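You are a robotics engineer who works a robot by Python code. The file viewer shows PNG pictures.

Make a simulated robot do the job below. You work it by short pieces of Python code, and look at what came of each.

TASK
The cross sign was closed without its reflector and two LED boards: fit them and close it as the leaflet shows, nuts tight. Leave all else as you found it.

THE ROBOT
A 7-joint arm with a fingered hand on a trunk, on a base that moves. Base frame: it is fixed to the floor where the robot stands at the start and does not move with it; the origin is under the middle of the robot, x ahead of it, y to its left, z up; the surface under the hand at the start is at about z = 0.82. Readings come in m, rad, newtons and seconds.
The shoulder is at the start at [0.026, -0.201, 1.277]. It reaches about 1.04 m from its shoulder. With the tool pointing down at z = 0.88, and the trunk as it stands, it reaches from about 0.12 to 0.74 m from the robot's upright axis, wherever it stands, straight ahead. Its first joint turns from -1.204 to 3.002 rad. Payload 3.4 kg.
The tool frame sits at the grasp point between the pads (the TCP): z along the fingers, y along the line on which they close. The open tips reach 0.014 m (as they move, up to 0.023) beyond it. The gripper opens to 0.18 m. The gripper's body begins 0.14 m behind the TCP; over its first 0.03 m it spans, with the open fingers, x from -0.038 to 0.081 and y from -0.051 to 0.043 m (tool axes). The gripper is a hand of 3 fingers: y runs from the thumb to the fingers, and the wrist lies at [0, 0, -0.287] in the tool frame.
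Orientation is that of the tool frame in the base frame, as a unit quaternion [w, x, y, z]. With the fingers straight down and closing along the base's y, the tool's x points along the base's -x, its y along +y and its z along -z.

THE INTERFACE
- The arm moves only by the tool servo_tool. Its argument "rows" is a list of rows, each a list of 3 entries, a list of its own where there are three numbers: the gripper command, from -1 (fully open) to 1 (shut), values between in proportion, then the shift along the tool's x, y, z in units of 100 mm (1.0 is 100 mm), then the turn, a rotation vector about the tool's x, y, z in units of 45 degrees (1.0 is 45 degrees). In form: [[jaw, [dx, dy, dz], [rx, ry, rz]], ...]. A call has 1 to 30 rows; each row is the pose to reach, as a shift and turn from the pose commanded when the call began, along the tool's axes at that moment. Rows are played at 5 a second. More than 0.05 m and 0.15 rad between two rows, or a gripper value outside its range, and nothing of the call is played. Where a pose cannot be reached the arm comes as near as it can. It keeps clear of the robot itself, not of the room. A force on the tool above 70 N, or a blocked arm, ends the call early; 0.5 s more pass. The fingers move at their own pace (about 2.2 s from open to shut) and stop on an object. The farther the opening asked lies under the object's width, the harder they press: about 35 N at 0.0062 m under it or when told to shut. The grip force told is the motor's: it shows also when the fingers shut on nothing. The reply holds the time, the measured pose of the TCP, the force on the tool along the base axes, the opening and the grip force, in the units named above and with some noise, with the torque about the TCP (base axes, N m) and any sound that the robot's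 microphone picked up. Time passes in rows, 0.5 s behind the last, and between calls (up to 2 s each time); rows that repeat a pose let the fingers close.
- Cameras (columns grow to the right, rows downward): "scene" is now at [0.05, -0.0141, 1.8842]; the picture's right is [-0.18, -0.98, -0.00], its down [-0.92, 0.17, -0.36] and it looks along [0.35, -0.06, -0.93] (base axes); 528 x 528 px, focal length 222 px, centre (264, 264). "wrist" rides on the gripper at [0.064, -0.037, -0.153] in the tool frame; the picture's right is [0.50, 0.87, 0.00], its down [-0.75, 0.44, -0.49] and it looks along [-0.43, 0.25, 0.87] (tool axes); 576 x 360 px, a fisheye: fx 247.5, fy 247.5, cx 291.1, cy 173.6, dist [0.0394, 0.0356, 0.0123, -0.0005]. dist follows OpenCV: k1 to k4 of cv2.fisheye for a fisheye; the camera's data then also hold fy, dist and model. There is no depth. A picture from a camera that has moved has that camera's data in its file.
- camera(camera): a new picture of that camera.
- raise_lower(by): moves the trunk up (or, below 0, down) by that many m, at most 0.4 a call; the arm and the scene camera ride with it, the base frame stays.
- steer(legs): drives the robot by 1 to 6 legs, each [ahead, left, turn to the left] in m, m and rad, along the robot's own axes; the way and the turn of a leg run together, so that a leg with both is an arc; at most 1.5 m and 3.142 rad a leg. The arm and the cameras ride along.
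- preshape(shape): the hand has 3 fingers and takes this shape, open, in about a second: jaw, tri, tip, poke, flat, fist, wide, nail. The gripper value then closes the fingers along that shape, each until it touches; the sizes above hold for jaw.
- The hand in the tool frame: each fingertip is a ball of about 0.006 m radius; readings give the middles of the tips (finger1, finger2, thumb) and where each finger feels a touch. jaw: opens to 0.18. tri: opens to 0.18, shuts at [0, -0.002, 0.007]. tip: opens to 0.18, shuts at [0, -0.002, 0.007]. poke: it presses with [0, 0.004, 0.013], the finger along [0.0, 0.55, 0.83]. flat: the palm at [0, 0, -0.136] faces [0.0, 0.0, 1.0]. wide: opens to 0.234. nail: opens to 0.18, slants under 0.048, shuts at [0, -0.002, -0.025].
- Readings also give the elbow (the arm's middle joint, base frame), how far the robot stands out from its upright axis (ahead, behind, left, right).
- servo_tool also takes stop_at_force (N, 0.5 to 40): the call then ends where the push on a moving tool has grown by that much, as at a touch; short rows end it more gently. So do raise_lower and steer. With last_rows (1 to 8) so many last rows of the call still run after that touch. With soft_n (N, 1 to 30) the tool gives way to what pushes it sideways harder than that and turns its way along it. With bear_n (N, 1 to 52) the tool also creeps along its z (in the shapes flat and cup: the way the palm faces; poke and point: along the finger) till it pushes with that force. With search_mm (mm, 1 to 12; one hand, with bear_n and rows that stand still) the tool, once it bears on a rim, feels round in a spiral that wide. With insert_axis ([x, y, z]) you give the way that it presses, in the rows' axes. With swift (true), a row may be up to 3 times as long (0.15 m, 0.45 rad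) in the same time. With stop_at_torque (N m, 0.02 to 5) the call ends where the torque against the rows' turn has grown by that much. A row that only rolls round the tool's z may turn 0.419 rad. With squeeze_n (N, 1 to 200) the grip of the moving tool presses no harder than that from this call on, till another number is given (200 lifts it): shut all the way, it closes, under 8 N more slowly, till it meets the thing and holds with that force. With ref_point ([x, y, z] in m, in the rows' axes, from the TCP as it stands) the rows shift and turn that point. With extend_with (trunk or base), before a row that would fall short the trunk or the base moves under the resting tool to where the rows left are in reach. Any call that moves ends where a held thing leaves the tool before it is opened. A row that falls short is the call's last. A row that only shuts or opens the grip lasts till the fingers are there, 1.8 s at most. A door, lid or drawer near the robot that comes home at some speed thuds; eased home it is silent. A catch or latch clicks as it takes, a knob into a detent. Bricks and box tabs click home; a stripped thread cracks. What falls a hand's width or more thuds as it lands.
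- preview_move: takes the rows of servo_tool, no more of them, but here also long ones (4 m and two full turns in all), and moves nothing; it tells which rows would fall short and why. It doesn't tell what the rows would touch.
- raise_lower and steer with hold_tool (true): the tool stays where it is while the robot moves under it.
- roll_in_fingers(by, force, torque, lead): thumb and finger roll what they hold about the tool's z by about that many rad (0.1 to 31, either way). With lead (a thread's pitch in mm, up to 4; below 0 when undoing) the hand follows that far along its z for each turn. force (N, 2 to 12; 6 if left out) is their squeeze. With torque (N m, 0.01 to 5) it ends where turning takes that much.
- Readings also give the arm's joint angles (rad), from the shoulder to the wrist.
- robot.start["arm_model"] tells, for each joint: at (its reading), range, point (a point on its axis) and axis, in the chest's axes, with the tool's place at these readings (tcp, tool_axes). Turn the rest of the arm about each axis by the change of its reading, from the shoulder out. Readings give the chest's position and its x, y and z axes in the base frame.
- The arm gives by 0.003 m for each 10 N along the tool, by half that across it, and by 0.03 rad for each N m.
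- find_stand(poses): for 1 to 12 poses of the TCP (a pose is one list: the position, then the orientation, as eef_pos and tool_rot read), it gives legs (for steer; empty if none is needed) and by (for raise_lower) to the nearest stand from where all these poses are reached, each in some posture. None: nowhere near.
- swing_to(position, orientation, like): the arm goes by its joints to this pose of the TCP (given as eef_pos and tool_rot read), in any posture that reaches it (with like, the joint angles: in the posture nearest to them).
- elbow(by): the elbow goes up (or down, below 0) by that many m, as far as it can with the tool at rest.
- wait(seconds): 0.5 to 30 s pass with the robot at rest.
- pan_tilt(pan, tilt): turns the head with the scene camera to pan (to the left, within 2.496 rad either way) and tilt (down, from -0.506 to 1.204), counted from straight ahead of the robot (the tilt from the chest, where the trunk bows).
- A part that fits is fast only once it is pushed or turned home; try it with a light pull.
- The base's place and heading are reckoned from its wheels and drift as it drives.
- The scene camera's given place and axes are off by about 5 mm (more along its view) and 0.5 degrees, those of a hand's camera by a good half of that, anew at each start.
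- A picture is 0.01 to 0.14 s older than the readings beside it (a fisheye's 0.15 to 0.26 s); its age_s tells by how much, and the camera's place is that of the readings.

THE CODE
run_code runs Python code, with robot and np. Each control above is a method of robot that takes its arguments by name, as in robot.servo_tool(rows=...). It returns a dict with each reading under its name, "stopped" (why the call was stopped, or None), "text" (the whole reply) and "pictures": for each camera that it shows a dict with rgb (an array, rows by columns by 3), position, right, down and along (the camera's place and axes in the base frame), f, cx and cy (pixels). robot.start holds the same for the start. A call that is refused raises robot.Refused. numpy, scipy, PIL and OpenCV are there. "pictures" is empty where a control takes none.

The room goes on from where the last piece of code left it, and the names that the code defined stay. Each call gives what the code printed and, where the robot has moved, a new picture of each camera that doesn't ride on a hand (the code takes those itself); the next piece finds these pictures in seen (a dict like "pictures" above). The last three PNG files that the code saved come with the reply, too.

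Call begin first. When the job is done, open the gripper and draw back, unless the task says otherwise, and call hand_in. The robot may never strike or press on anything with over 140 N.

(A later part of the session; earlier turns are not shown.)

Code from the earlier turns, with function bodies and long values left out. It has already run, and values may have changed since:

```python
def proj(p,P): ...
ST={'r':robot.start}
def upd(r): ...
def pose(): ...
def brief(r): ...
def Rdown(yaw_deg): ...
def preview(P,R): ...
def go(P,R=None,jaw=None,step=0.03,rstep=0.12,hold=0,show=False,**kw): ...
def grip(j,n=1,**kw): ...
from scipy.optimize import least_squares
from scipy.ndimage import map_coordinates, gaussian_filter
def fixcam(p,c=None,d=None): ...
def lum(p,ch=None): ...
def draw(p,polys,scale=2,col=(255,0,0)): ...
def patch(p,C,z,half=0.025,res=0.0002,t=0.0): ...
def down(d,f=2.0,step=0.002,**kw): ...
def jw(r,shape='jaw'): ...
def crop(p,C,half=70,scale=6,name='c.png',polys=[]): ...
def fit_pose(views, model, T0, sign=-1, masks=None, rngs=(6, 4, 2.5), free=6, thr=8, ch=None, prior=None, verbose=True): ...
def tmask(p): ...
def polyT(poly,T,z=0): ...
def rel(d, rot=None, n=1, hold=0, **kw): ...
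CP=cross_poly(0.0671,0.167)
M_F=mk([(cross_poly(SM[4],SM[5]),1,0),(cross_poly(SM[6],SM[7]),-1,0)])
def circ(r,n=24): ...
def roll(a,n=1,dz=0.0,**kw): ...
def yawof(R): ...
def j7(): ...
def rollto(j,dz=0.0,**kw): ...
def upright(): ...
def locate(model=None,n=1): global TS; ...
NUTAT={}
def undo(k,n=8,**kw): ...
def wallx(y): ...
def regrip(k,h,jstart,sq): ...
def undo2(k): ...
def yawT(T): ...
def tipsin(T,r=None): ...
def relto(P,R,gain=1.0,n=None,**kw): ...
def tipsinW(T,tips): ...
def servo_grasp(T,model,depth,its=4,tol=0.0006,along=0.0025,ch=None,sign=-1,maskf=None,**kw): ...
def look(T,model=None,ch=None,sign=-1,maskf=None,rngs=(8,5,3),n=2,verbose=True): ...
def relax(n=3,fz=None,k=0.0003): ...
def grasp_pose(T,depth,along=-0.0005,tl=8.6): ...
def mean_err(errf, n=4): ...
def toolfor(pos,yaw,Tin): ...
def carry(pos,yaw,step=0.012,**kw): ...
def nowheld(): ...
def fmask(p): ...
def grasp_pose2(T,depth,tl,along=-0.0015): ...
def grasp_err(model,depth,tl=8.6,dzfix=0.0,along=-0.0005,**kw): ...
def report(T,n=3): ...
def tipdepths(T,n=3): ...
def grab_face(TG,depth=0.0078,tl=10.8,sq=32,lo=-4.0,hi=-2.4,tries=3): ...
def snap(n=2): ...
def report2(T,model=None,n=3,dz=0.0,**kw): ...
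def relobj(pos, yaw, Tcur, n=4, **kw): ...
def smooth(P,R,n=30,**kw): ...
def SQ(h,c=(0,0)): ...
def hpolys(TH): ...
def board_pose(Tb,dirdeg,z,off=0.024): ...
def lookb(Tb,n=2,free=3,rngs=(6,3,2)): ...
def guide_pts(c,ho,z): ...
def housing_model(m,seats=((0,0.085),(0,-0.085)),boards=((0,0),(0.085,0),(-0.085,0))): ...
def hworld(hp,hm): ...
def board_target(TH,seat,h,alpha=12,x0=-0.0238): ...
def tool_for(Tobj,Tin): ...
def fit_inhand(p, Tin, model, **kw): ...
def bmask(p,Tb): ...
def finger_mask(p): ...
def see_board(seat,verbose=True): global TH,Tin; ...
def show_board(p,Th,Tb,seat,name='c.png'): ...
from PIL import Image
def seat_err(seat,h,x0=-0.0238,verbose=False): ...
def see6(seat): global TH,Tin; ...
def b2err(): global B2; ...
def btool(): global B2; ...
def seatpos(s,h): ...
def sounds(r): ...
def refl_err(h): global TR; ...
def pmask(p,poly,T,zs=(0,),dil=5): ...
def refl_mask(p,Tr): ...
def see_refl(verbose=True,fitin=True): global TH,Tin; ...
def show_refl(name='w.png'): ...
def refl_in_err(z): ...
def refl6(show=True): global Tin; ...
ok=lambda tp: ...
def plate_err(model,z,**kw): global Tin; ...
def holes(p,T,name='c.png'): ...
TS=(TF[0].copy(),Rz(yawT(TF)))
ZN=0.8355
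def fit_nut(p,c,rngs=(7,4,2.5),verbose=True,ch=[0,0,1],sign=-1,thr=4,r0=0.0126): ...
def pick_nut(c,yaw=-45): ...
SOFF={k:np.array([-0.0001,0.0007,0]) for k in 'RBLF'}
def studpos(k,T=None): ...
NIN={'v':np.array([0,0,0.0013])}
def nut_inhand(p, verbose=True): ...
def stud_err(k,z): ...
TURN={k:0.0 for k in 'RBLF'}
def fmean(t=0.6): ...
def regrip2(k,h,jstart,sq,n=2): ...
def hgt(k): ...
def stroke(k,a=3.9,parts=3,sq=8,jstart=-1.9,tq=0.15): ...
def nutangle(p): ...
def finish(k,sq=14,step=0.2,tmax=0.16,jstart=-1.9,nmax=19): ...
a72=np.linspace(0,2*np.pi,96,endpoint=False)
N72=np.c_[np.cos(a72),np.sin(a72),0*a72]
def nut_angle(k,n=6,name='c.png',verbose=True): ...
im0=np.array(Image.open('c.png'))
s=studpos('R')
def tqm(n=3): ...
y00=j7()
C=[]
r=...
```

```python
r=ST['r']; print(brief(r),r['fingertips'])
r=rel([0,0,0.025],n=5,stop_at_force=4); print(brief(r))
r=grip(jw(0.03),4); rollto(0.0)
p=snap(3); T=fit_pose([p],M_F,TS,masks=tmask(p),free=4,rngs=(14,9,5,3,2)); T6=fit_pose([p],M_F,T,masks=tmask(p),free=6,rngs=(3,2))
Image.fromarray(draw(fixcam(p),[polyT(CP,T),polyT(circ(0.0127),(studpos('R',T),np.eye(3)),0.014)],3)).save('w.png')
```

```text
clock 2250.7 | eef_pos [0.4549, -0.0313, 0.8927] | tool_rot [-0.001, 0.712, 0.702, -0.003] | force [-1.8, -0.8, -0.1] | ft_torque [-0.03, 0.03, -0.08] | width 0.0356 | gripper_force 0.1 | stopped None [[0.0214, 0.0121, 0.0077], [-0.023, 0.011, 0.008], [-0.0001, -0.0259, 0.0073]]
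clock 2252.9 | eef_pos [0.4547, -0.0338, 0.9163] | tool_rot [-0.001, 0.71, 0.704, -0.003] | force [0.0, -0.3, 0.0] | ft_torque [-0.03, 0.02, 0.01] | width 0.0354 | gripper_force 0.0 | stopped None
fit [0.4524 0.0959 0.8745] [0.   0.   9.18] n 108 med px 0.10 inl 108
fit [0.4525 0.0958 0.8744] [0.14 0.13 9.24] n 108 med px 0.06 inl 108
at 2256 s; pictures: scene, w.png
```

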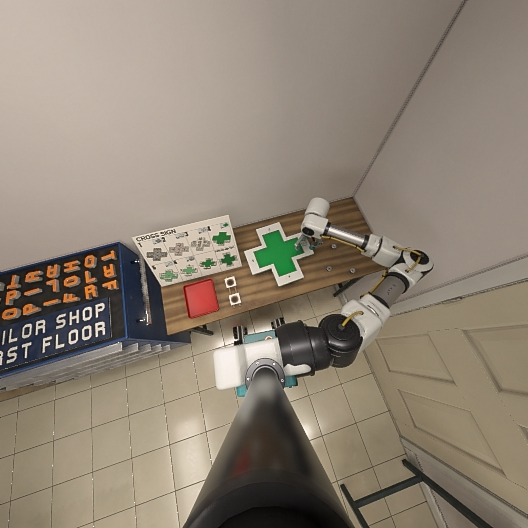

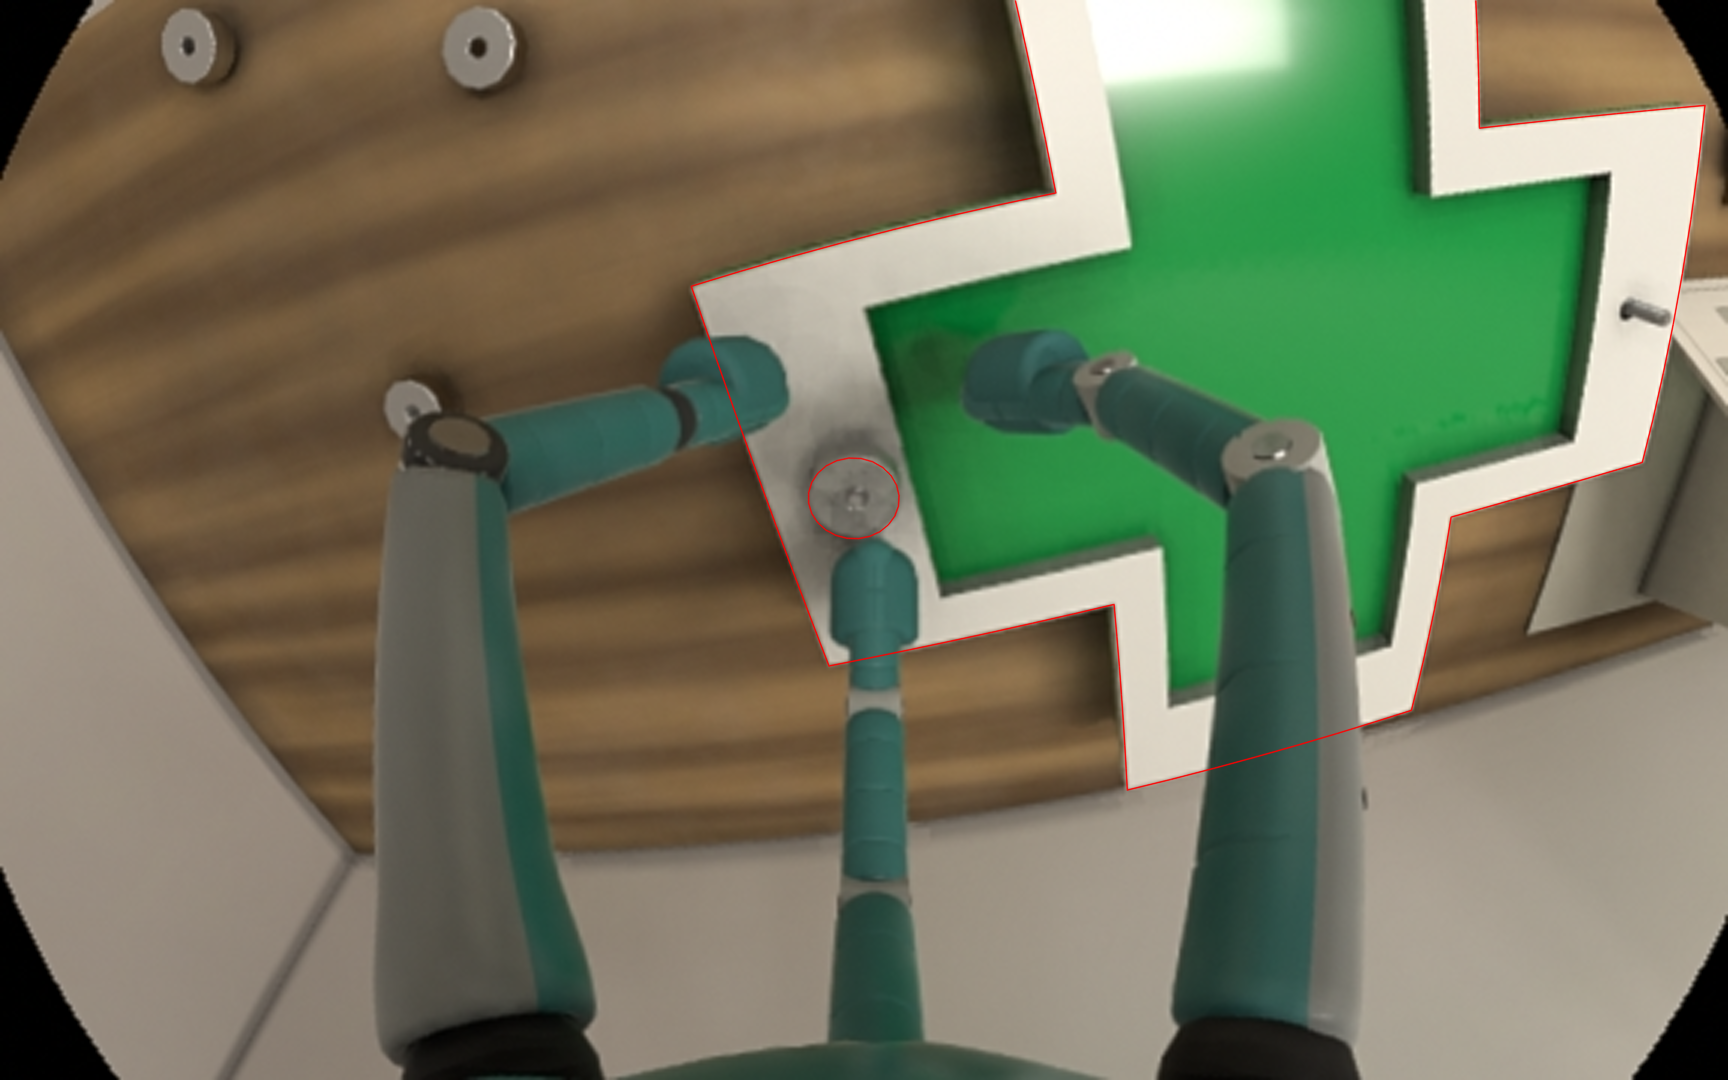

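```python
TS=T
def onto_nut(k,h=0.0):
    s=studpos(k); r=go([s[0],s[1],max(pose()[0][2],0.915)],upright(),step=0.006); grip(jw(0.0245),2)
    locate(); s=studpos(k); r=go([s[0],s[1],0.908],upright(),step=0.006,stop_at_force=3); locate(); s=studpos(k); rel(np.r_[(s-pose()[0])[:2],0])
    r=rel([0,0,TS[0][2]+0.0158+h-pose()[0][2]],n=6,stop_at_force=3); return r
def snug(k,sq=26,tmax=0.195,jstart=-0.5,step=0.1,nmax=6,rounds=6):
    for it in range(rounds):
        if not regrip2(k,-0.0003,jstart,sq): grip(jw(0.0245),2); return False
        w0=ST['r']['width']; done=False
        for q in range(nmax):
            y0=j7(); r=roll(step,2,soft_n=1.5,hold=0) if False else roll(step,2,soft_n=1.5)
            t1=r['ft_torque'][2]; snd=sounds(r); f,t=fmean(0.5); t=(t[2]*2+t1)/3; TURN[k]+=(j7()-y0)/(2*np.pi); w=ST['r']['width']
            print('   %.3f tz %.3f f %s w %.4f %s %s'%(TURN[k],t,f,w,r['stopped'] or '',snd or ''))
            if t>tmax: done=True; break
            if snd or r['stopped'] or w<w0-0.002 or np.hypot(f[0],f[1])>5.5: break
        grip(jw(0.0245),2)
        if done or snd: return done
    return False
r=onto_nut('R'); print(brief(r))
if not r['stopped']: print(snug('R'))
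```

```text
clock 2262.2 | eef_pos [0.475, -0.0412, 0.8886] | tool_rot [0.003, 0.304, 0.953, -0.002] | force [0.3, 0.2, 0.7] | ft_torque [-0.02, 0.0, 0.03] | width 0.0369 | gripper_force 0.1 | stopped None
R err [-0.7  0.2  0.8] w 0.0194 f [-0.4, -2.0, -0.3] z 0.8884 sign [0.453  0.0956 0.8749] 9.2
   4.304 tz 0.057 f [ 1.8  0.1 -0.4] w 0.0194  
   4.319 tz 0.133 f [ 2.2 -1.1  0.2] w 0.0197  
   4.334 tz 0.167 f [ 0.5  2.2 -0.5] w 0.0198  
   4.351 tz 0.213 f [-0.5  3.3  0. ] w 0.0203  
True
at 2277 s; pictures: scene
```

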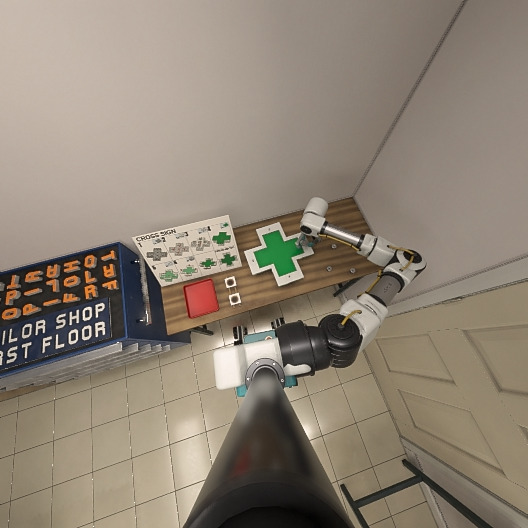

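```python
def fetch_nut(k):
    r=rel([0,0,0.93-pose()[0][2]],n=6); rollto(0.0); grip(jw(0.028),2)
    c=np.r_[NUTAT[k][:2],ZN]
    go([0.44,-0.08,0.935],Rdown(-45),rstep=0.14); r=go([c[0],c[1],0.91],Rdown(-45)); print(r['stands out'],r['elbow'])
    r=go([c[0],c[1],0.865],Rdown(-45),step=0.012,stop_at_force=3)
    p=snap(2); c=fit_nut(p,c)
    return pick_nut(c)
def view_stud(k,js=(-1.9,0,1.9),z=0.95,via=(0.44,-0.05)):
    rel([0,0,z-pose()[0][2]],n=6); go([via[0],via[1],z],Rdown(-40))
    c=studpos(k); r=go([c[0],c[1],z],Rdown(-35),step=0.025); print(brief(r),j7(),r['elbow'],r['stands out'])
    ims=[];ims2=[]
    for j in js[::-1]:
        rollto(j); go([c[0],c[1],z],upright()); p=snap(4); T=fit_pose([p],M_F,TS,masks=tmask(p),free=4,rngs=(6,3,2))
        s=studpos(k,T); print('  right is',round(yawof(p['R'])+120))
        ims.append(crop(p,s+[0,0,0.012],half=20,scale=13,name=None,polys=[polyT(circ(0.003),(s,np.eye(3)),0.0165),polyT(circ(0.003),(s,np.eye(3)),0.0)]))
        cn=p['tcp']+p['R']@NIN['v']
        ims2.append(crop(p,cn,half=20,scale=13,name=None,polys=[polyT(circ(0.0127),(cn,np.eye(3))),polyT(circ(0.003),(cn,np.eye(3)))]))
    Image.fromarray(np.vstack([np.hstack(ims),np.hstack(ims2)])).save('c.png')
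NIN['v']=np.array([0,0,0.0013])
if fetch_nut('L'): view_stud('L')
```

```text
[0.439, 0.273, 0.26, 0.666] [0.019, -0.3158, 1.298]
nut [ 0.3319 -0.1474  0.8355] r 0.0126 n 24 med 0.13
  mean err [-0.8 -0.3 -0.3] [-0.02 -0.19 -0.26] sd [0.2 0.1 0.9]
table clock 2292.2 | eef_pos [0.3314, -0.1483, 0.834] | tool_rot [0.002, 0.385, 0.923, 0.001] | force [-0.2, -0.1, 2.3] | ft_torque [0.05, 0.03, -0.01] | width 0.0442 | gripper_force 0.1 | stopped stopped in row 11: the force on the tool changed by as much as was asked; the commanded pose now lies on the row's line, as far along as the tool got
clock 2294.8 | eef_pos [0.3318, -0.1487, 0.8368] | tool_rot [0.002, 0.385, 0.923, 0.001] | force [-0.3, -0.5, -0.4] | ft_torque [0.02, 0.03, -0.02] | width 0.0232 | gripper_force 8.1 | stopped None [-0.2516  0.6965 16.2004]
clock 2296.4 | eef_pos [0.331, -0.1474, 0.8664] | tool_rot [0.002, 0.385, 0.923, 0.001] | force [-0.5, 0.8, -0.4] | ft_torque [0.01, 0.01, -0.01] | width 0.0232 | gripper_force 8.5 | stopped None [[0.0109, 0.0062, 0.0074], [-0.0109, 0.0073, 0.0073], [0.0006, -0.0114, 0.0058]]
clock 2302.8 | eef_pos [0.4314, 0.2342, 0.9509] | tool_rot [-0.001, 0.302, 0.953, -0.001] | force [-0.2, -0.3, 0.1] | ft_torque [-0.01, 0.01, 0.03] | width 0.0227 | gripper_force 8.0 | stopped None 0.559 [0.3123, -0.1084, 1.1901] [0.531, 0.274, 0.26, 0.451]
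fit [0.454  0.0975 0.8744] [0.   0.   9.25] n 102 med px 0.12 inl 99
  right is 8
fit [0.4526 0.097  0.8747] [0.   0.   9.34] n 83 med px 0.06 inl 81
  right is 117
fit [0.4537 0.0963 0.8754] [0.   0.   9.31] n 66 med px 0.06 inl 66
  right is 228
at 2311 s; pictures: scene, c.png
```

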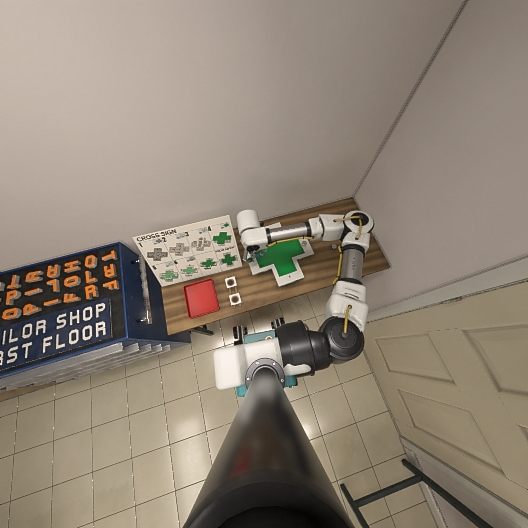

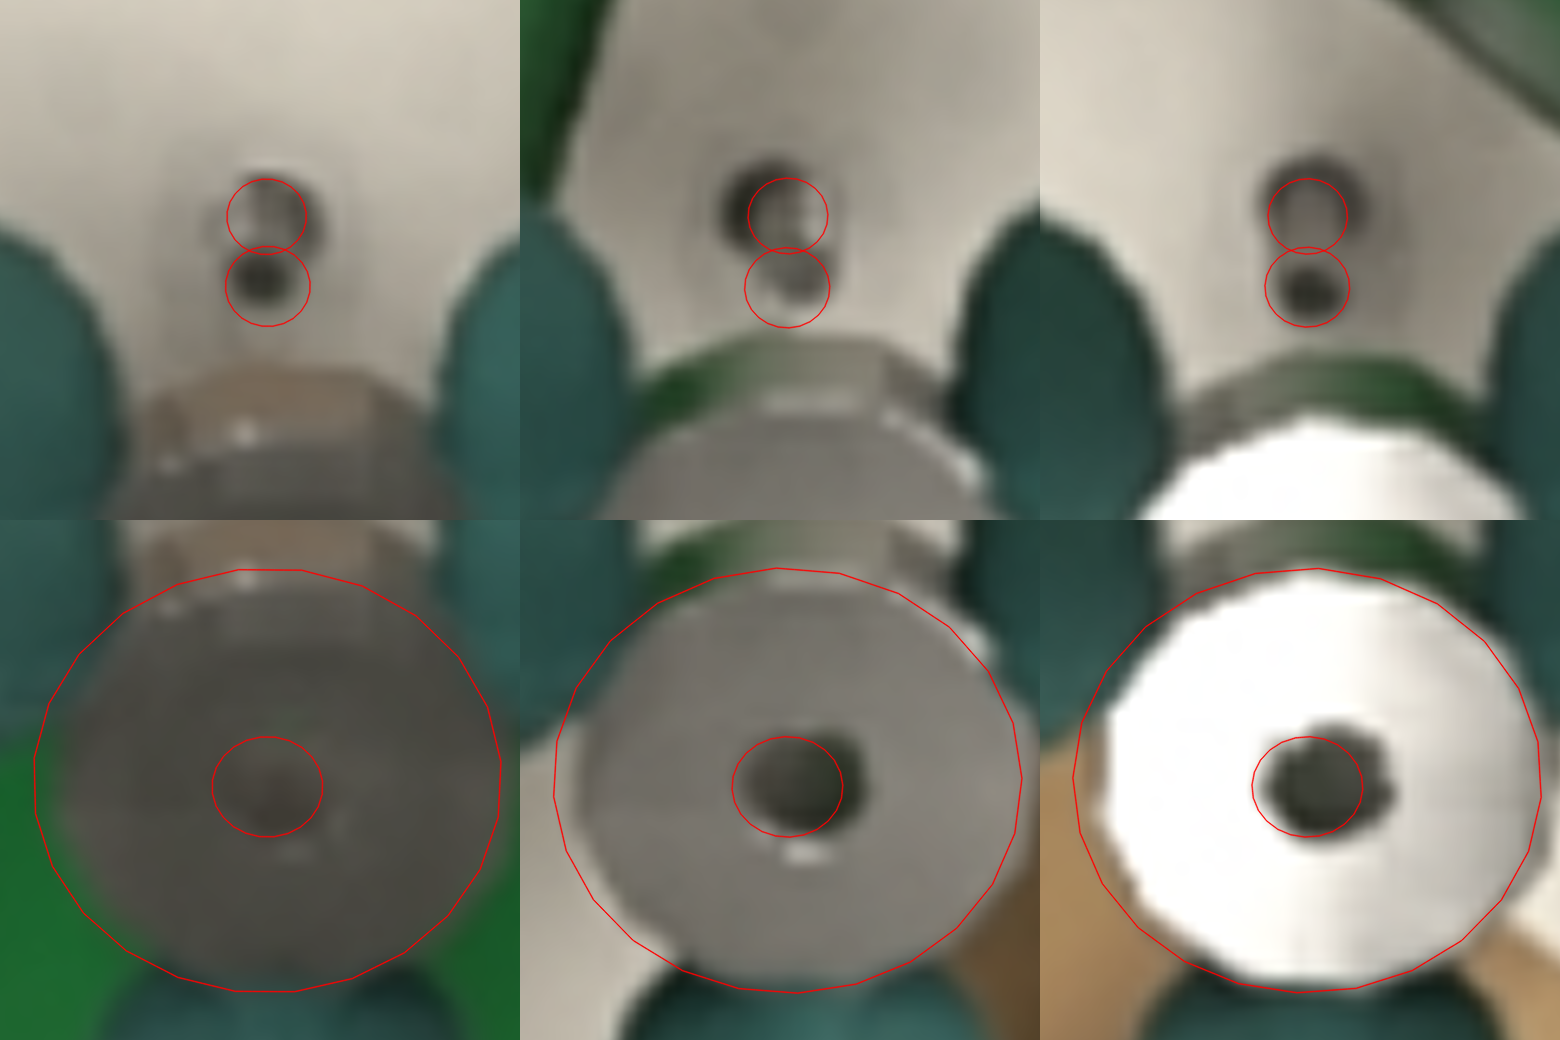

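```python
SOFF['L']=np.array([-0.00055,0.0012,0]); NIN['v']=np.array([0.00035,0.00108,0.002])
def put_nut(k):
    s=studpos(k); r=go([s[0],s[1],0.913],upright(),step=0.01,stop_at_force=2.5)
    d,w=mean_err(stud_err(k,0.037),4)
    r=rel([d[0],d[1],d[2]],w,n=2,stop_at_force=2)
    r=down(0.022,f=2.0,step=0.001); print(brief(r),sounds(r))
    p=locate(); h=p['tcp'][2]-TS[0][2]; print('height over frame',h, studpos(k)-p['tcp'])
    Image.fromarray(nut_inhand(snap(3))).save('c.png')
    return h<0.0225
print(put_nut('L'))
```

```text
mean err [ 0.3  0.4 -2.5] [0.03 0.37 0.  ] sd [0.1 0.1 0.4]
clock 2321.1 | eef_pos [0.4312, 0.235, 0.8938] | tool_rot [0.002, 0.806, -0.591, -0.001] | force [0.1, -0.5, -1.7] | ft_torque [-0.04, -0.02, -0.03] | width 0.0225 | gripper_force 8.2 | stopped stopped in row 19: the force on the tool changed by as much as was asked; the commanded pose now lies on the row's line, as far along as the tool got []
height over frame 0.01934766834535473 [-0.0006 -0.0008 -0.0193]
True
at 2322 s; pictures: scene, c.png
```

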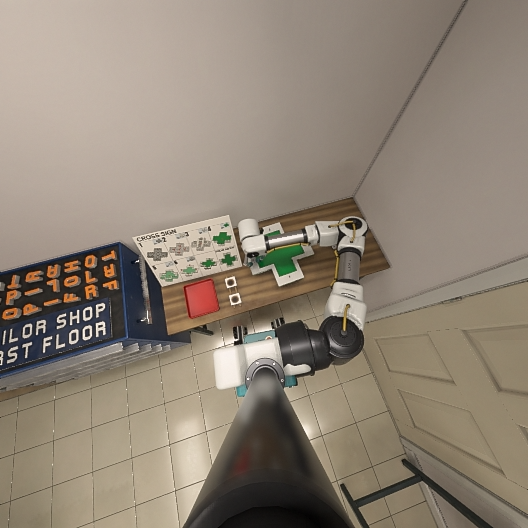

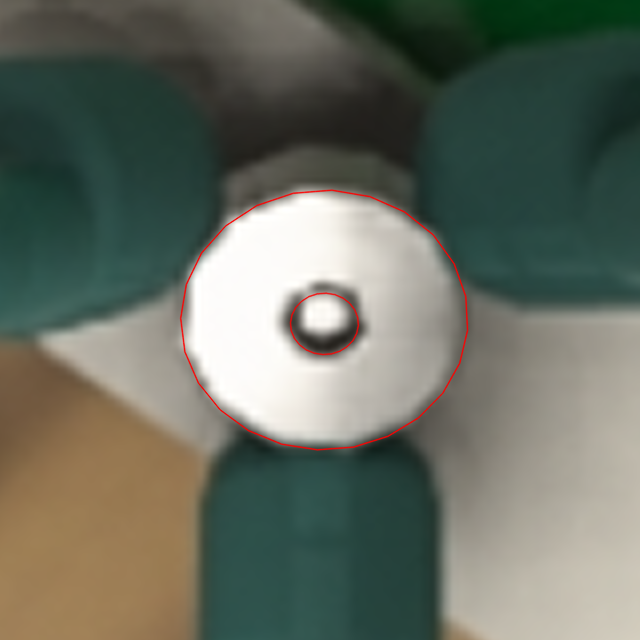

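```python
def start_nut(k):
    TURN[k]=0.0
    for q in range(3):
        y0=j7()
        try: r=roll(1.28,5,bear_n=2.5,soft_n=1.5,stop_at_torque=0.15)
        except robot.Refused as e:
            print(e); r=roll(1.28,5,bear_n=2.5,stop_at_torque=0.15,ref_point=[NIN['v'][0],NIN['v'][1],0])
        TURN[k]+=(j7()-y0)/(2*np.pi); print('   %.2f f %s tz %.2f w %.4f z %.4f %s %s'%(TURN[k],r['force'],r['ft_torque'][2],r['width'],r['eef_pos'][2],r['stopped'] or '',sounds(r) or ''))
        if r['stopped'] or r['width']<0.017: return False
    z0=pose()[0][2]; r=rel([0,0,0.004],n=6,stop_at_force=4.5); dz=r['eef_pos'][2]-z0; print('pull %.1f'%(dz*1000),r['force'],bool(r['stopped']))
    return bool(r['stopped']) and dz<0.002
def run_nut(k,upto=3.5):
    while TURN[k]<upto:
        if ST['r']['elbow'][2]<1.13:
            grip(jw(0.0245),2); r=upd(robot.elbow(by=0.06)); print('elbow',r['elbow'])
        if not stroke(k): return False
    return True
k='L'
if start_nut(k): print(run_nut(k))
print(ST['r']['elbow'],TURN)
```

```text
0.20 f [-0.6, -1.2, 2.0] tz 0.03 w 0.0234 z 0.8937  
   0.39 f [-1.1, -1.4, 2.2] tz 0.03 w 0.0234 z 0.8935  
   0.59 f [-0.1, -0.7, 1.9] tz 0.04 w 0.0238 z 0.8932  
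pull 0.9 [-0.4, -0.9, -4.2] False
[0.2842, -0.0957, 1.1233] {'R': 4.3512961441324185, 'B': 0.0, 'L': 0.5872817400090938, 'F': 0.0}
at 2328 s; pictures: scene
```

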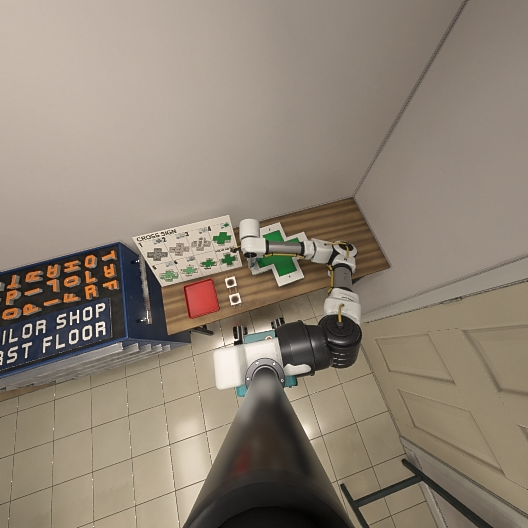

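```python
def start_nut(k):
    TURN[k]=0.0
    for q in range(3):
        y0=j7(); r=roll(1.28,5,bear_n=2.5,soft_n=1.5,stop_at_torque=0.15)
        TURN[k]+=(j7()-y0)/(2*np.pi); print('   %.2f f %s tz %.2f w %.4f z %.4f %s %s'%(TURN[k],r['force'],r['ft_torque'][2],r['width'],r['eef_pos'][2],r['stopped'] or '',sounds(r) or ''))
        if r['stopped'] or r['width']<0.017: return False
    z0=pose()[0][2]; r=rel([0,0,0.004],n=6,stop_at_force=4.5); dz=r['eef_pos'][2]-z0; print('pull %.1f'%(dz*1000),r['force'],bool(r['stopped']))
    return (bool(r['stopped']) or r['force'][2]<-2.5) and dz<0.002
def seat_nut(k,sq=14):
    # last stroke with a light grip, till the torque rises
    for it in range(3):
        if not regrip2(k,hgt(k),-1.9,sq): return False
        w0=ST['r']['width']
        for q in range(12):
            y0=j7(); r=roll(0.32,2,dz=0.00005,soft_n=1.5,stop_at_torque=0.1); TURN[k]+=(j7()-y0)/(2*np.pi); t1=r['ft_torque'][2]; snd=sounds(r); f,t=fmean(0.5); t=(2*t[2]+t1)/3; w=ST['r']['width']
            print('   %.3f tz %.3f f %s w %.4f %s %s'%(TURN[k],t,f,w,(r['stopped'] or '')[:50],snd or ''))
            if t>0.095: return True
            if snd or w<w0-0.002 or np.hypot(f[0],f[1])>5.5: return False
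    return False
if run_nut(k):
    if seat_nut(k): print(snug(k))
print(ST['r']['elbow'],TURN)
```

```text
elbow [0.3053, -0.1107, 1.1791]
L err [ 0.1 -0.1 -0.5] w 0.0204 f [2.4, 0.3, 0.0] z 0.893 sign [0.4532 0.0963 0.8738] 9.3
   0.79 f [0.4, -1.1, 0.8] tz -0.01 w 0.0204 z 0.8927  
   0.99 f [-1.2, -0.4, -0.5] tz 0.02 w 0.0203 z 0.8922  
   1.19 f [-0.7, 2.4, -0.2] tz 0.03 w 0.0203 z 0.8920  
L err [-0.1 -0.4  0.5] w 0.0207 f [1.6, 0.3, -0.1] z 0.8908 sign [0.4527 0.0968 0.8739] 9.2
   1.39 f [0.5, -0.8, 0.9] tz 0.05 w 0.0204 z 0.8908  
   1.59 f [-2.4, -0.4, -0.1] tz 0.02 w 0.0204 z 0.8903  
   1.79 f [-0.5, 1.3, 0.0] tz 0.05 w 0.0204 z 0.8902  
elbow [0.3081, -0.1118, 1.1882]
L err [-0.5 -0.1  0.3] w 0.0214 f [1.3, -1.4, -0.4] z 0.8905 sign [0.4534 0.0967 0.8746] 9.2
   1.99 f [-0.2, -0.8, -0.1] tz 0.02 w 0.0215 z 0.8908  
   2.20 f [-0.9, 1.2, 0.2] tz 0.03 w 0.0216 z 0.8916  
   2.40 f [-0.2, 3.6, 0.7] tz 0.01 w 0.0212 z 0.8905  
L err [-0.2 -0.1 -0.2] w 0.0218 f [0.2, -0.9, 0.5] z 0.8904 sign [0.4542 0.0962 0.8741] 9.3
   2.60 f [-1.3, 0.6, 0.3] tz 0.01 w 0.0210 z 0.8902  
   2.80 f [-0.1, 2.7, -0.8] tz 0.02 w 0.0212 z 0.8900  
   3.00 f [0.4, 1.4, 0.2] tz 0.03 w 0.0202 z 0.8900  
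L err [-0.2 -0.6  0.3] w 0.0224 f [0.5, -1.3, 0.0] z 0.8909 sign [0.4539 0.0955 0.8751] 9.3
   3.20 f [0.7, 0.4, 0.3] tz 0.01 w 0.0222 z 0.8909  
   3.40 f [-0.8, -0.5, -0.2] tz 0.02 w 0.0221 z 0.8907  
   3.60 f [1.6, 0.2, 0.1] tz 0.07 w 0.0221 z 0.8900  
L err [ 0.3 -0.4 -0.3] w 0.023 f [-0.8, -0.2, 0.0] z 0.8891 sign [0.4524 0.0954 0.8744] 9.2
   3.647 tz 0.033 f [-0.4  1.4  0.4] w 0.0231  
   3.697 tz 0.033 f [-1.1  2.3  0.3] w 0.0231  
   3.747 tz 0.020 f [-3.   3.4  0.4] w 0.0227  
   3.795 tz 0.020 f [0.2 3.6 0.1] w 0.0226  
   3.845 tz 0.030 f [ 1.5  3.6 -0.6] w 0.0228  
   3.894 tz 0.047 f [ 3.8  3.1 -0.3] w 0.0228  
   3.943 tz 0.010 f [ 3.2  1.3 -0.1] w 0.0228  
   3.992 tz 0.050 f [2.5 0.  0. ] w 0.0228  
   4.040 tz 0.063 f [ 4.8 -0.4  0.3] w 0.0228  
   4.088 tz 0.080 f [ 1.1 -2.5 -0.1] w 0.0236  
   4.135 tz 0.130 f [ 1.6 -3.4  1. ] w 0.0238  
L err [ 0.8 -0.  -0.2] w 0.0214 f [3.0, 0.4, 0.3] z 0.8885 sign [0.4535 0.0955 0.8748] 9.3
   4.150 tz 0.050 f [ 2.8 -1.5  1. ] w 0.0213  
   4.166 tz 0.087 f [-3.3 -1.4  0. ] w 0.0219  
   4.181 tz 0.113 f [-2.5 -2.   0.5] w 0.0222  
   4.197 tz 0.143 f [-4.5 -1.   0.8] w 0.0220  
   4.212 tz 0.140 f [-0.9  1.   0.2] w 0.0212  
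   4.227 tz 0.187 f [-1.4  0.3 -0.5] w 0.0214  
L err [-0.2 -0.7 -0.6] w 0.0209 f [-1.1, -1.8, -0.1] z 0.8895 sign [0.454  0.0969 0.8747] 9.4
   4.241 tz 0.153 f [ 0.  -3.   0.8] w 0.0211  
   4.257 tz 0.183 f [-1.2 -2.7 -0.8] w 0.0211  
   4.272 tz 0.233 f [-3.2 -1.8 -0.8] w 0.0212  
True
[0.3025, -0.1093, 1.1708] {'R': 4.3512961441324185, 'B': 0.0, 'L': 4.271718672586473, 'F': 0.0}
at 2439 s; pictures: scene
```

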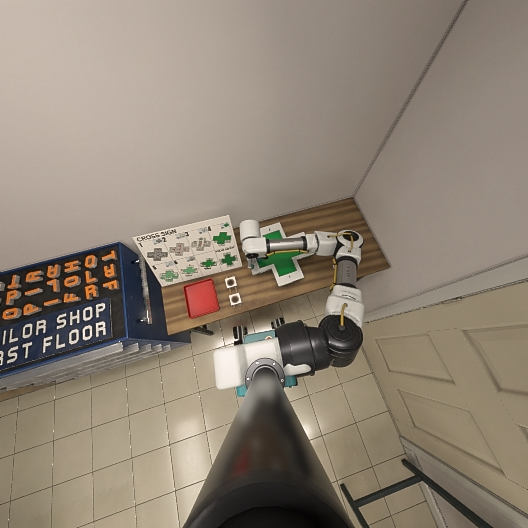

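```python
NIN['v']=np.array([0,0,0.0017])
if fetch_nut('B'): view_stud('B',js=(-1.9,0,1.7),via=(0.50,-0.03))
```

```text
[0.556, 0.274, 0.26, 0.65] [0.1004, -0.3, 1.2596]
nut [ 0.4493 -0.2091  0.8355] r 0.0127 n 24 med 0.09
  mean err [ 0.8  0.3 -1.1] [0.09 0.06 0.32] sd [0.5 0.1 0.2]
table clock 2457.3 | eef_pos [0.45, -0.2095, 0.8343] | tool_rot [0.0, 0.381, 0.924, 0.0] | force [-0.7, 0.7, -0.1] | ft_torque [0.01, -0.01, -0.02] | width 0.0444 | gripper_force 0.0 | stopped stopped in row 11: the force on the tool changed by as much as was asked; the commanded pose now lies on the row's line, as far along as the tool got
clock 2459.8 | eef_pos [0.45, -0.2096, 0.8374] | tool_rot [0.0, 0.381, 0.924, 0.0] | force [0.2, 0.7, -0.1] | ft_torque [-0.01, 0.01, -0.01] | width 0.0205 | gripper_force 7.7 | stopped None [ 0.3997  3.1279 15.8292]
clock 2461.3 | eef_pos [0.4505, -0.21, 0.8667] | tool_rot [0.0, 0.381, 0.924, 0.0] | force [-0.5, -0.2, 0.0] | ft_torque [0.01, -0.01, -0.02] | width 0.0206 | gripper_force 7.9 | stopped None [[0.0118, 0.0082, 0.0056], [-0.0113, 0.0078, 0.0072], [0.0, -0.0086, 0.007]]
clock 2467.2 | eef_pos [0.5932, 0.1211, 0.9529] | tool_rot [0.001, 0.299, 0.954, 0.002] | force [0.1, 0.0, -0.4] | ft_torque [-0.01, 0.02, -0.01] | width 0.0206 | gripper_force 8.1 | stopped None 0.031 [0.3151, -0.1186, 1.212] [0.692, 0.274, 0.26, 0.474]
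fit [0.4536 0.0957 0.8731] [0.  0.  9.3] n 115 med px 0.05 inl 115
  right is -10
fit [0.4542 0.0971 0.8736] [0.   0.   9.26] n 56 med px 0.05 inl 56
  right is 85
fit [0.4544 0.0965 0.8749] [0.   0.   9.27] n 113 med px 0.06 inl 112
  right is 196
at 2475 s; pictures: scene, c.png
```

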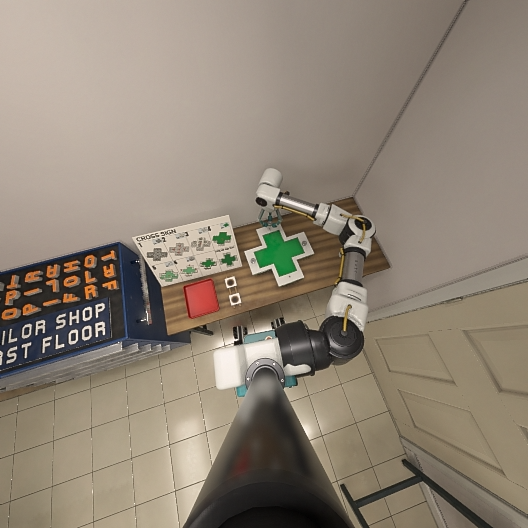

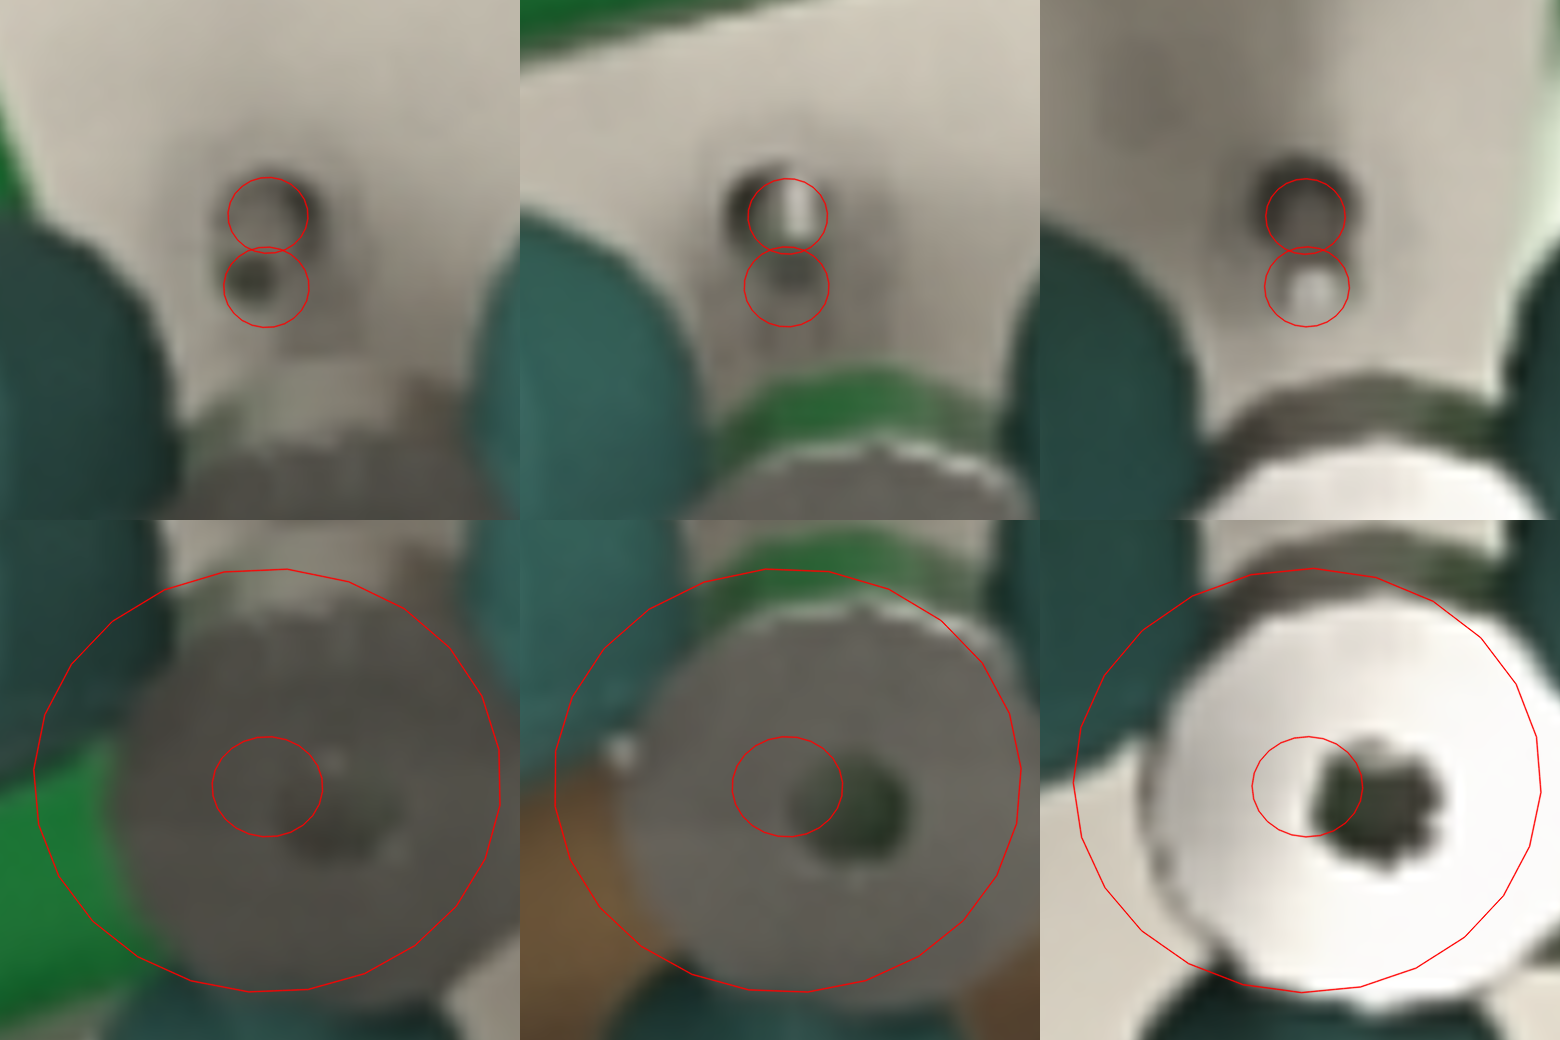

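```python
k='B'; SOFF['B']=np.array([-0.0008,0.0013,0]); NIN['v']=np.array([0.0007,0.0038,0.002])
def put_nut(k):
    s=studpos(k)-upright()@np.r_[NIN['v'][:2],0]; r=go([s[0],s[1],0.914],upright(),step=0.01,stop_at_force=2.5)
    d,w=mean_err(stud_err(k,0.038),4)
    Image.fromarray(nut_inhand(snap(3))).save('c0.png')
    r=rel([d[0],d[1],d[2]],w,n=2,stop_at_force=2)
    r=down(0.023,f=2.0,step=0.001); print(brief(r),sounds(r))
    p=locate(); h=p['tcp'][2]-TS[0][2]; print('height over frame',h, studpos(k)-p['tcp'])
    Image.fromarray(nut_inhand(snap(3))).save('c.png')
    return h<0.0225
okp=put_nut(k); print(okp)
```

```text
mean err [-0.2 -1.  -4.1] [0.23 0.04 0.  ] sd [0.4 0.4 0.5]
clock 2487.0 | eef_pos [0.595, 0.1185, 0.8936] | tool_rot [0.001, -0.618, 0.786, 0.001] | force [0.0, -1.1, -1.7] | ft_torque [0.0, -0.02, -0.01] | width 0.02 | gripper_force 8.4 | stopped stopped in row 19: the force on the tool changed by as much as was asked; the commanded pose now lies on the row's line, as far along as the tool got []
height over frame 0.019996444464317142 [-0.0043  0.0001 -0.02  ]
True
at 2488 s; pictures: scene, c0.png, c.png
```

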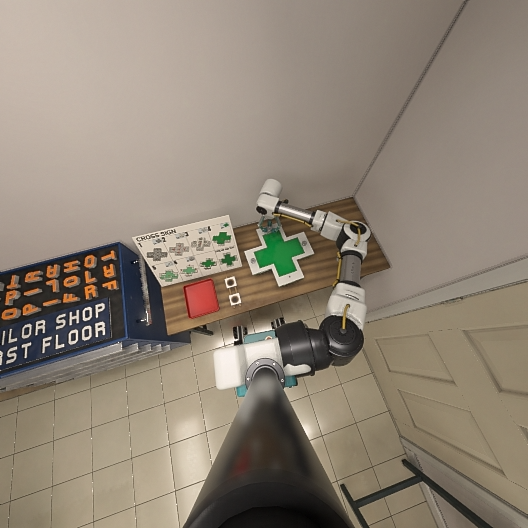

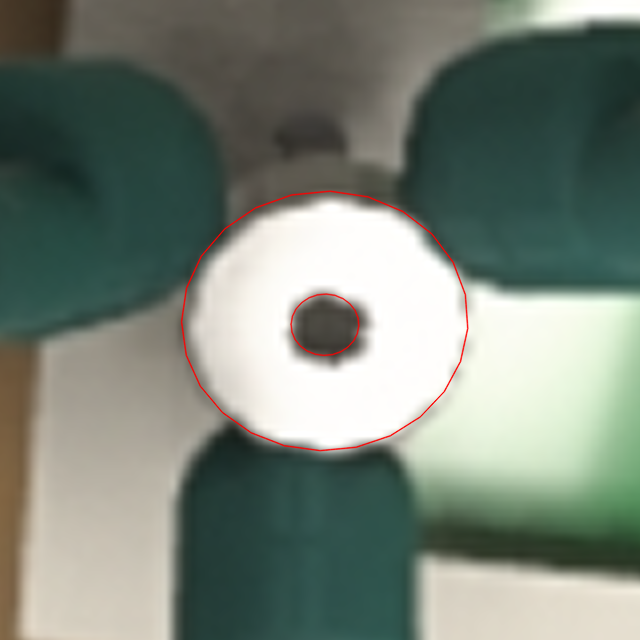

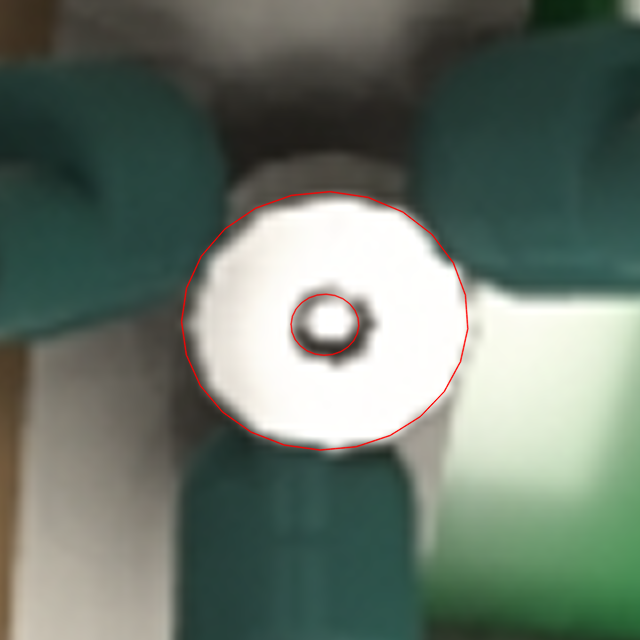

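```python
TURN[k]=0.0
if regrip2(k,0.004,-1.9,8) and start_nut(k):
    if run_nut(k):
        if seat_nut(k): print(snug(k))
print(ST['r']['elbow'],TURN,ST['r']['stands out'])
```

```text
B err [-0.6  0.1 -0.4] w 0.021 f [0.9, 0.8, 0.0] z 0.8935 sign [0.454  0.0958 0.8745] 9.3
   0.20 f [-0.7, -1.2, 2.5] tz 0.00 w 0.0214 z 0.8924  
   0.40 f [-0.2, 1.6, 1.1] tz 0.06 w 0.0215 z 0.8927  
   0.59 f [0.5, 3.9, 3.5] tz 0.05 w 0.0215 z 0.8916  
pull 1.0 [1.9, 2.6, -1.6] False
[0.2891, -0.0778, 1.1096] {'R': 4.3512961441324185, 'B': 0.5877592048383695, 'L': 4.271718672586473, 'F': 0.0} [0.689, 0.274, 0.26, 0.437]
at 2499 s; pictures: scene
```

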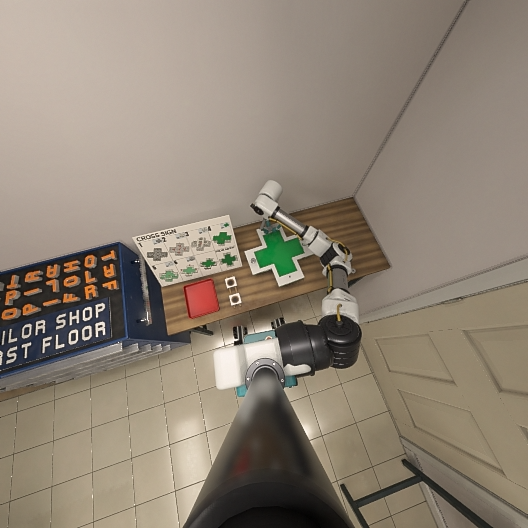

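```python
z0=pose()[0][2]; r=rel([0,0,0.002],n=4,stop_at_force=3); dz=r['eef_pos'][2]-z0; f,t=fmean(); print(dz,f,r['stopped'])
if dz<0.0015 and f[2]<-1.5 or r['stopped']:
    if run_nut(k):
        if seat_nut(k): print(snug(k))
print(ST['r']['elbow'],TURN,ST['r']['stands out'])
```

```text
0.000500000000000056 [ 1.6  2.5 -5.1] None
elbow [0.3016, -0.1092, 1.1633]
B err [-0.5 -0.6  0.8] w 0.0206 f [1.2, -1.5, -0.1] z 0.8928 sign [0.4538 0.0966 0.8759] 9.2
   0.79 f [-2.7, -0.5, 0.4] tz 0.04 w 0.0202 z 0.8927  
   0.99 f [-0.5, 2.6, 0.1] tz 0.03 w 0.0202 z 0.8917  
   1.19 f [2.6, 2.3, -0.9] tz 0.03 w 0.0204 z 0.8916  
B err [-0.5  0.5  0.4] w 0.0196 f [0.4, -0.8, 0.6] z 0.8925 sign [0.4543 0.0953 0.8748] 9.2
   1.40 f [-1.3, 0.0, -0.9] tz 0.02 w 0.0209 z 0.8903  
   1.60 f [-0.7, 2.0, -0.3] tz 0.04 w 0.0214 z 0.8918  
   1.79 f [2.6, 2.5, 0.2] tz 0.02 w 0.0211 z 0.8916  
elbow [0.3023, -0.1088, 1.1686]
B err [-0.5  0.4 -0.2] w 0.0198 f [0.4, -0.9, -0.2] z 0.8918 sign [0.4534 0.0969 0.8752] 9.2
   2.00 f [-1.4, -0.1, 0.3] tz 0.05 w 0.0198 z 0.8919  
   2.20 f [-2.3, 1.8, -0.4] tz -0.01 w 0.0197 z 0.8907  
   2.40 f [2.6, 3.0, 0.2] tz 0.01 w 0.0192 z 0.8905  
B err [ 0.5 -0.3  0.4] w 0.022 f [-0.7, 0.8, -0.7] z 0.8907 sign [0.4525 0.097  0.8753] 9.2
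   2.60 f [2.3, 1.1, -0.1] tz 0.07 w 0.0223 z 0.8912  
   2.80 f [1.3, 0.4, -0.4] tz 0.01 w 0.0215 z 0.8909  
   3.00 f [0.5, -2.6, 0.3] tz -0.01 w 0.0216 z 0.8904  
elbow [0.3045, -0.1129, 1.1807]
B err [ 0.   0.3 -0.8] w 0.0213 f [0.6, -0.8, 0.3] z 0.8896 sign [0.4547 0.0959 0.8725] 9.2
   3.20 f [-0.7, 2.0, 0.1] tz 0.01 w 0.0212 z 0.8896  
   3.41 f [1.9, 1.4, -1.2] tz 0.01 w 0.0208 z 0.8900  
   3.61 f [2.8, -0.8, -0.8] tz 0.06 w 0.0207 z 0.8894  
B err [ 0.7 -0.4 -0.4] w 0.0211 f [0.5, -0.9, -0.6] z 0.8895 sign [0.4546 0.0955 0.8746] 9.2
   3.657 tz 0.023 f [-1.1  0.9  0.1] w 0.0214  
   3.708 tz 0.020 f [-1.1  2.   0.2] w 0.0215  
   3.758 tz 0.003 f [-1.2  1.1 -0.3] w 0.0214  
   3.809 tz 0.033 f [1.5 2.3 0.6] w 0.0213  
   3.858 tz 0.047 f [1.3 2.5 0.7] w 0.0213  
   3.908 tz 0.057 f [1.8 1.3 0.6] w 0.0213  
   3.957 tz 0.047 f [3.1 2.  0. ] w 0.0210  
   4.005 tz 0.033 f [2.8 0.3 0.6] w 0.0211  
   4.054 tz 0.023 f [ 2.5 -1.3 -0.2] w 0.0211  
   4.103 tz 0.073 f [ 1.9 -1.4  0.9] w 0.0211  
   4.151 tz 0.100 f [ 0.  -2.3  0.1] w 0.0215  
B err [-0.2  0.3  0.1] w 0.0221 f [1.2, -2.1, -0.6] z 0.888 sign [0.4545 0.0966 0.8737] 9.2
   4.166 tz 0.077 f [ 2.  -1.5  0.5] w 0.0221  
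   4.181 tz 0.117 f [-0.6 -1.2 -0.1] w 0.0223  
   4.197 tz 0.110 f [-0.8 -1.   0.1] w 0.0222  
   4.213 tz 0.137 f [-2.2 -2.3  0.2] w 0.0220  
   4.227 tz 0.133 f [-1.4 -0.5 -0.3] w 0.0228  
   4.243 tz 0.173 f [-1.7 -1.2  0.1] w 0.0220  
B err [-0.  -0.   0.1] w 0.0189 f [-2.1, -2.2, 0.1] z 0.8884 sign [0.4543 0.096  0.8756] 9.2
   4.258 tz 0.077 f [-2.2 -2.7  0.1] w 0.0196  
   4.273 tz 0.147 f [-2.  -1.5 -0.3] w 0.0194  
   4.288 tz 0.180 f [-1.5  0.4  0.2] w 0.0198  
   4.304 tz 0.217 f [-1.9  0.  -0.3] w 0.0200  
True
[0.3072, -0.1145, 1.1747] {'R': 4.3512961441324185, 'B': 4.3038679710910355, 'L': 4.271718672586473, 'F': 0.0} [0.693, 0.274, 0.26, 0.468]
at 2623 s; pictures: scene
```

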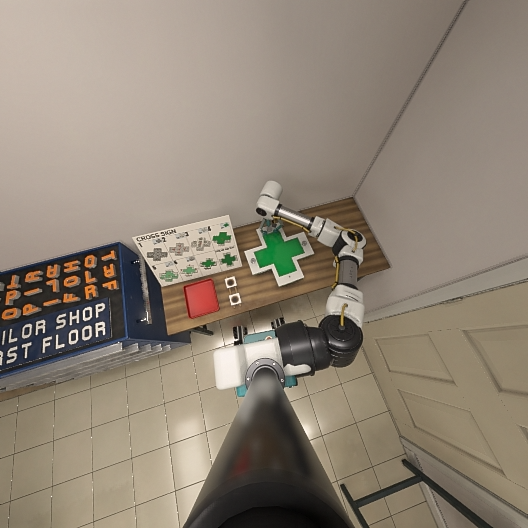

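```python
r=rel([-0.003,0,0.935-pose()[0][2]],n=6); rollto(0.0); go([0.45,-0.05,0.95],Rdown(-35))
r=upd(robot.raise_lower(by=0.09,hold_tool=True)); print(r['chest position'],r['trunk travel left (down, up)'],r['stopped'],r['elbow'])
NIN['v']=np.array([0,0,0.0017])
c=studpos('F'); print(preview([c[0],c[1],0.95],Rdown(-35))); print(preview([c[0],c[1],0.889],Rdown(-35)))
if fetch_nut('F'): view_stud('F',js=(-1.9,0,1.9),via=(0.36,-0.05))
```

```text
[-0.0264, 0.2639, 1.401] [-0.507, 0.035] None [0.1522, -0.2568, 1.2869]
every row is in reach
fingertips at the last pose, as now bent (base frame): [[0.308, 0.098, 0.943], [0.343, 0.073, 0.944], [0.303, 0.054, 0.944]]
every row is in reach
fingertips at the last pose, as now bent (base frame): [[0.308, 0.097, 0.882], [0.343, 0.072, 0.883], [0.303, 0.054, 0.883]]
[0.401, 0.273, 0.26, 0.665] [-0.0057, -0.3128, 1.4106]
nut [ 0.2995 -0.2622  0.8355] r 0.0126 n 24 med 0.09
  mean err [-1.5 -0.3 -0.4] [-0.17 -0.4  -0.28] sd [0.1 0.1 0.7]
table clock 2644.9 | eef_pos [0.2977, -0.2639, 0.8361] | tool_rot [0.001, 0.385, 0.923, -0.003] | force [0.3, -0.1, 0.1] | ft_torque [0.0, -0.03, -0.03] | width 0.0444 | gripper_force 0.1 | stopped stopped in row 11: the force on the tool changed by as much as was asked; the commanded pose now lies on the row's line, as far along as the tool got
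clock 2647.1 | eef_pos [0.2992, -0.2638, 0.8364] | tool_rot [0.001, 0.386, 0.923, -0.003] | force [-1.0, -0.8, 0.2] | ft_torque [0.02, -0.03, 0.0] | width 0.0217 | gripper_force 5.1 | stopped None [-2.2054  0.6261 17.1215]
clock 2648.6 | eef_pos [0.2979, -0.2621, 0.867] | tool_rot [0.002, 0.386, 0.923, -0.003] | force [-0.8, 0.4, 0.2] | ft_torque [0.01, 0.03, -0.01] | width 0.0217 | gripper_force 5.6 | stopped None [[0.009, 0.0071, 0.0073], [-0.012, 0.0073, 0.0074], [-0.001, -0.0126, 0.0074]]
clock 2654.3 | eef_pos [0.3145, 0.0735, 0.9508] | tool_rot [0.002, 0.3, 0.954, 0.001] | force [-0.2, -0.7, 0.5] | ft_torque [0.01, -0.03, 0.0] | width 0.0225 | gripper_force 5.1 | stopped None 0.387 [0.143, -0.2469, 1.2421] [0.415, 0.274, 0.26, 0.597]
fit [0.4545 0.0963 0.8743] [0.   0.   9.27] n 97 med px 0.07 inl 95
  right is -1
fit [0.4544 0.0973 0.8741] [0.   0.   9.19] n 100 med px 0.09 inl 93
  right is 104
fit [0.4529 0.0963 0.8739] [0.   0.   9.27] n 65 med px 0.05 inl 64
  right is 217
at 2662 s; pictures: scene, c.png
```

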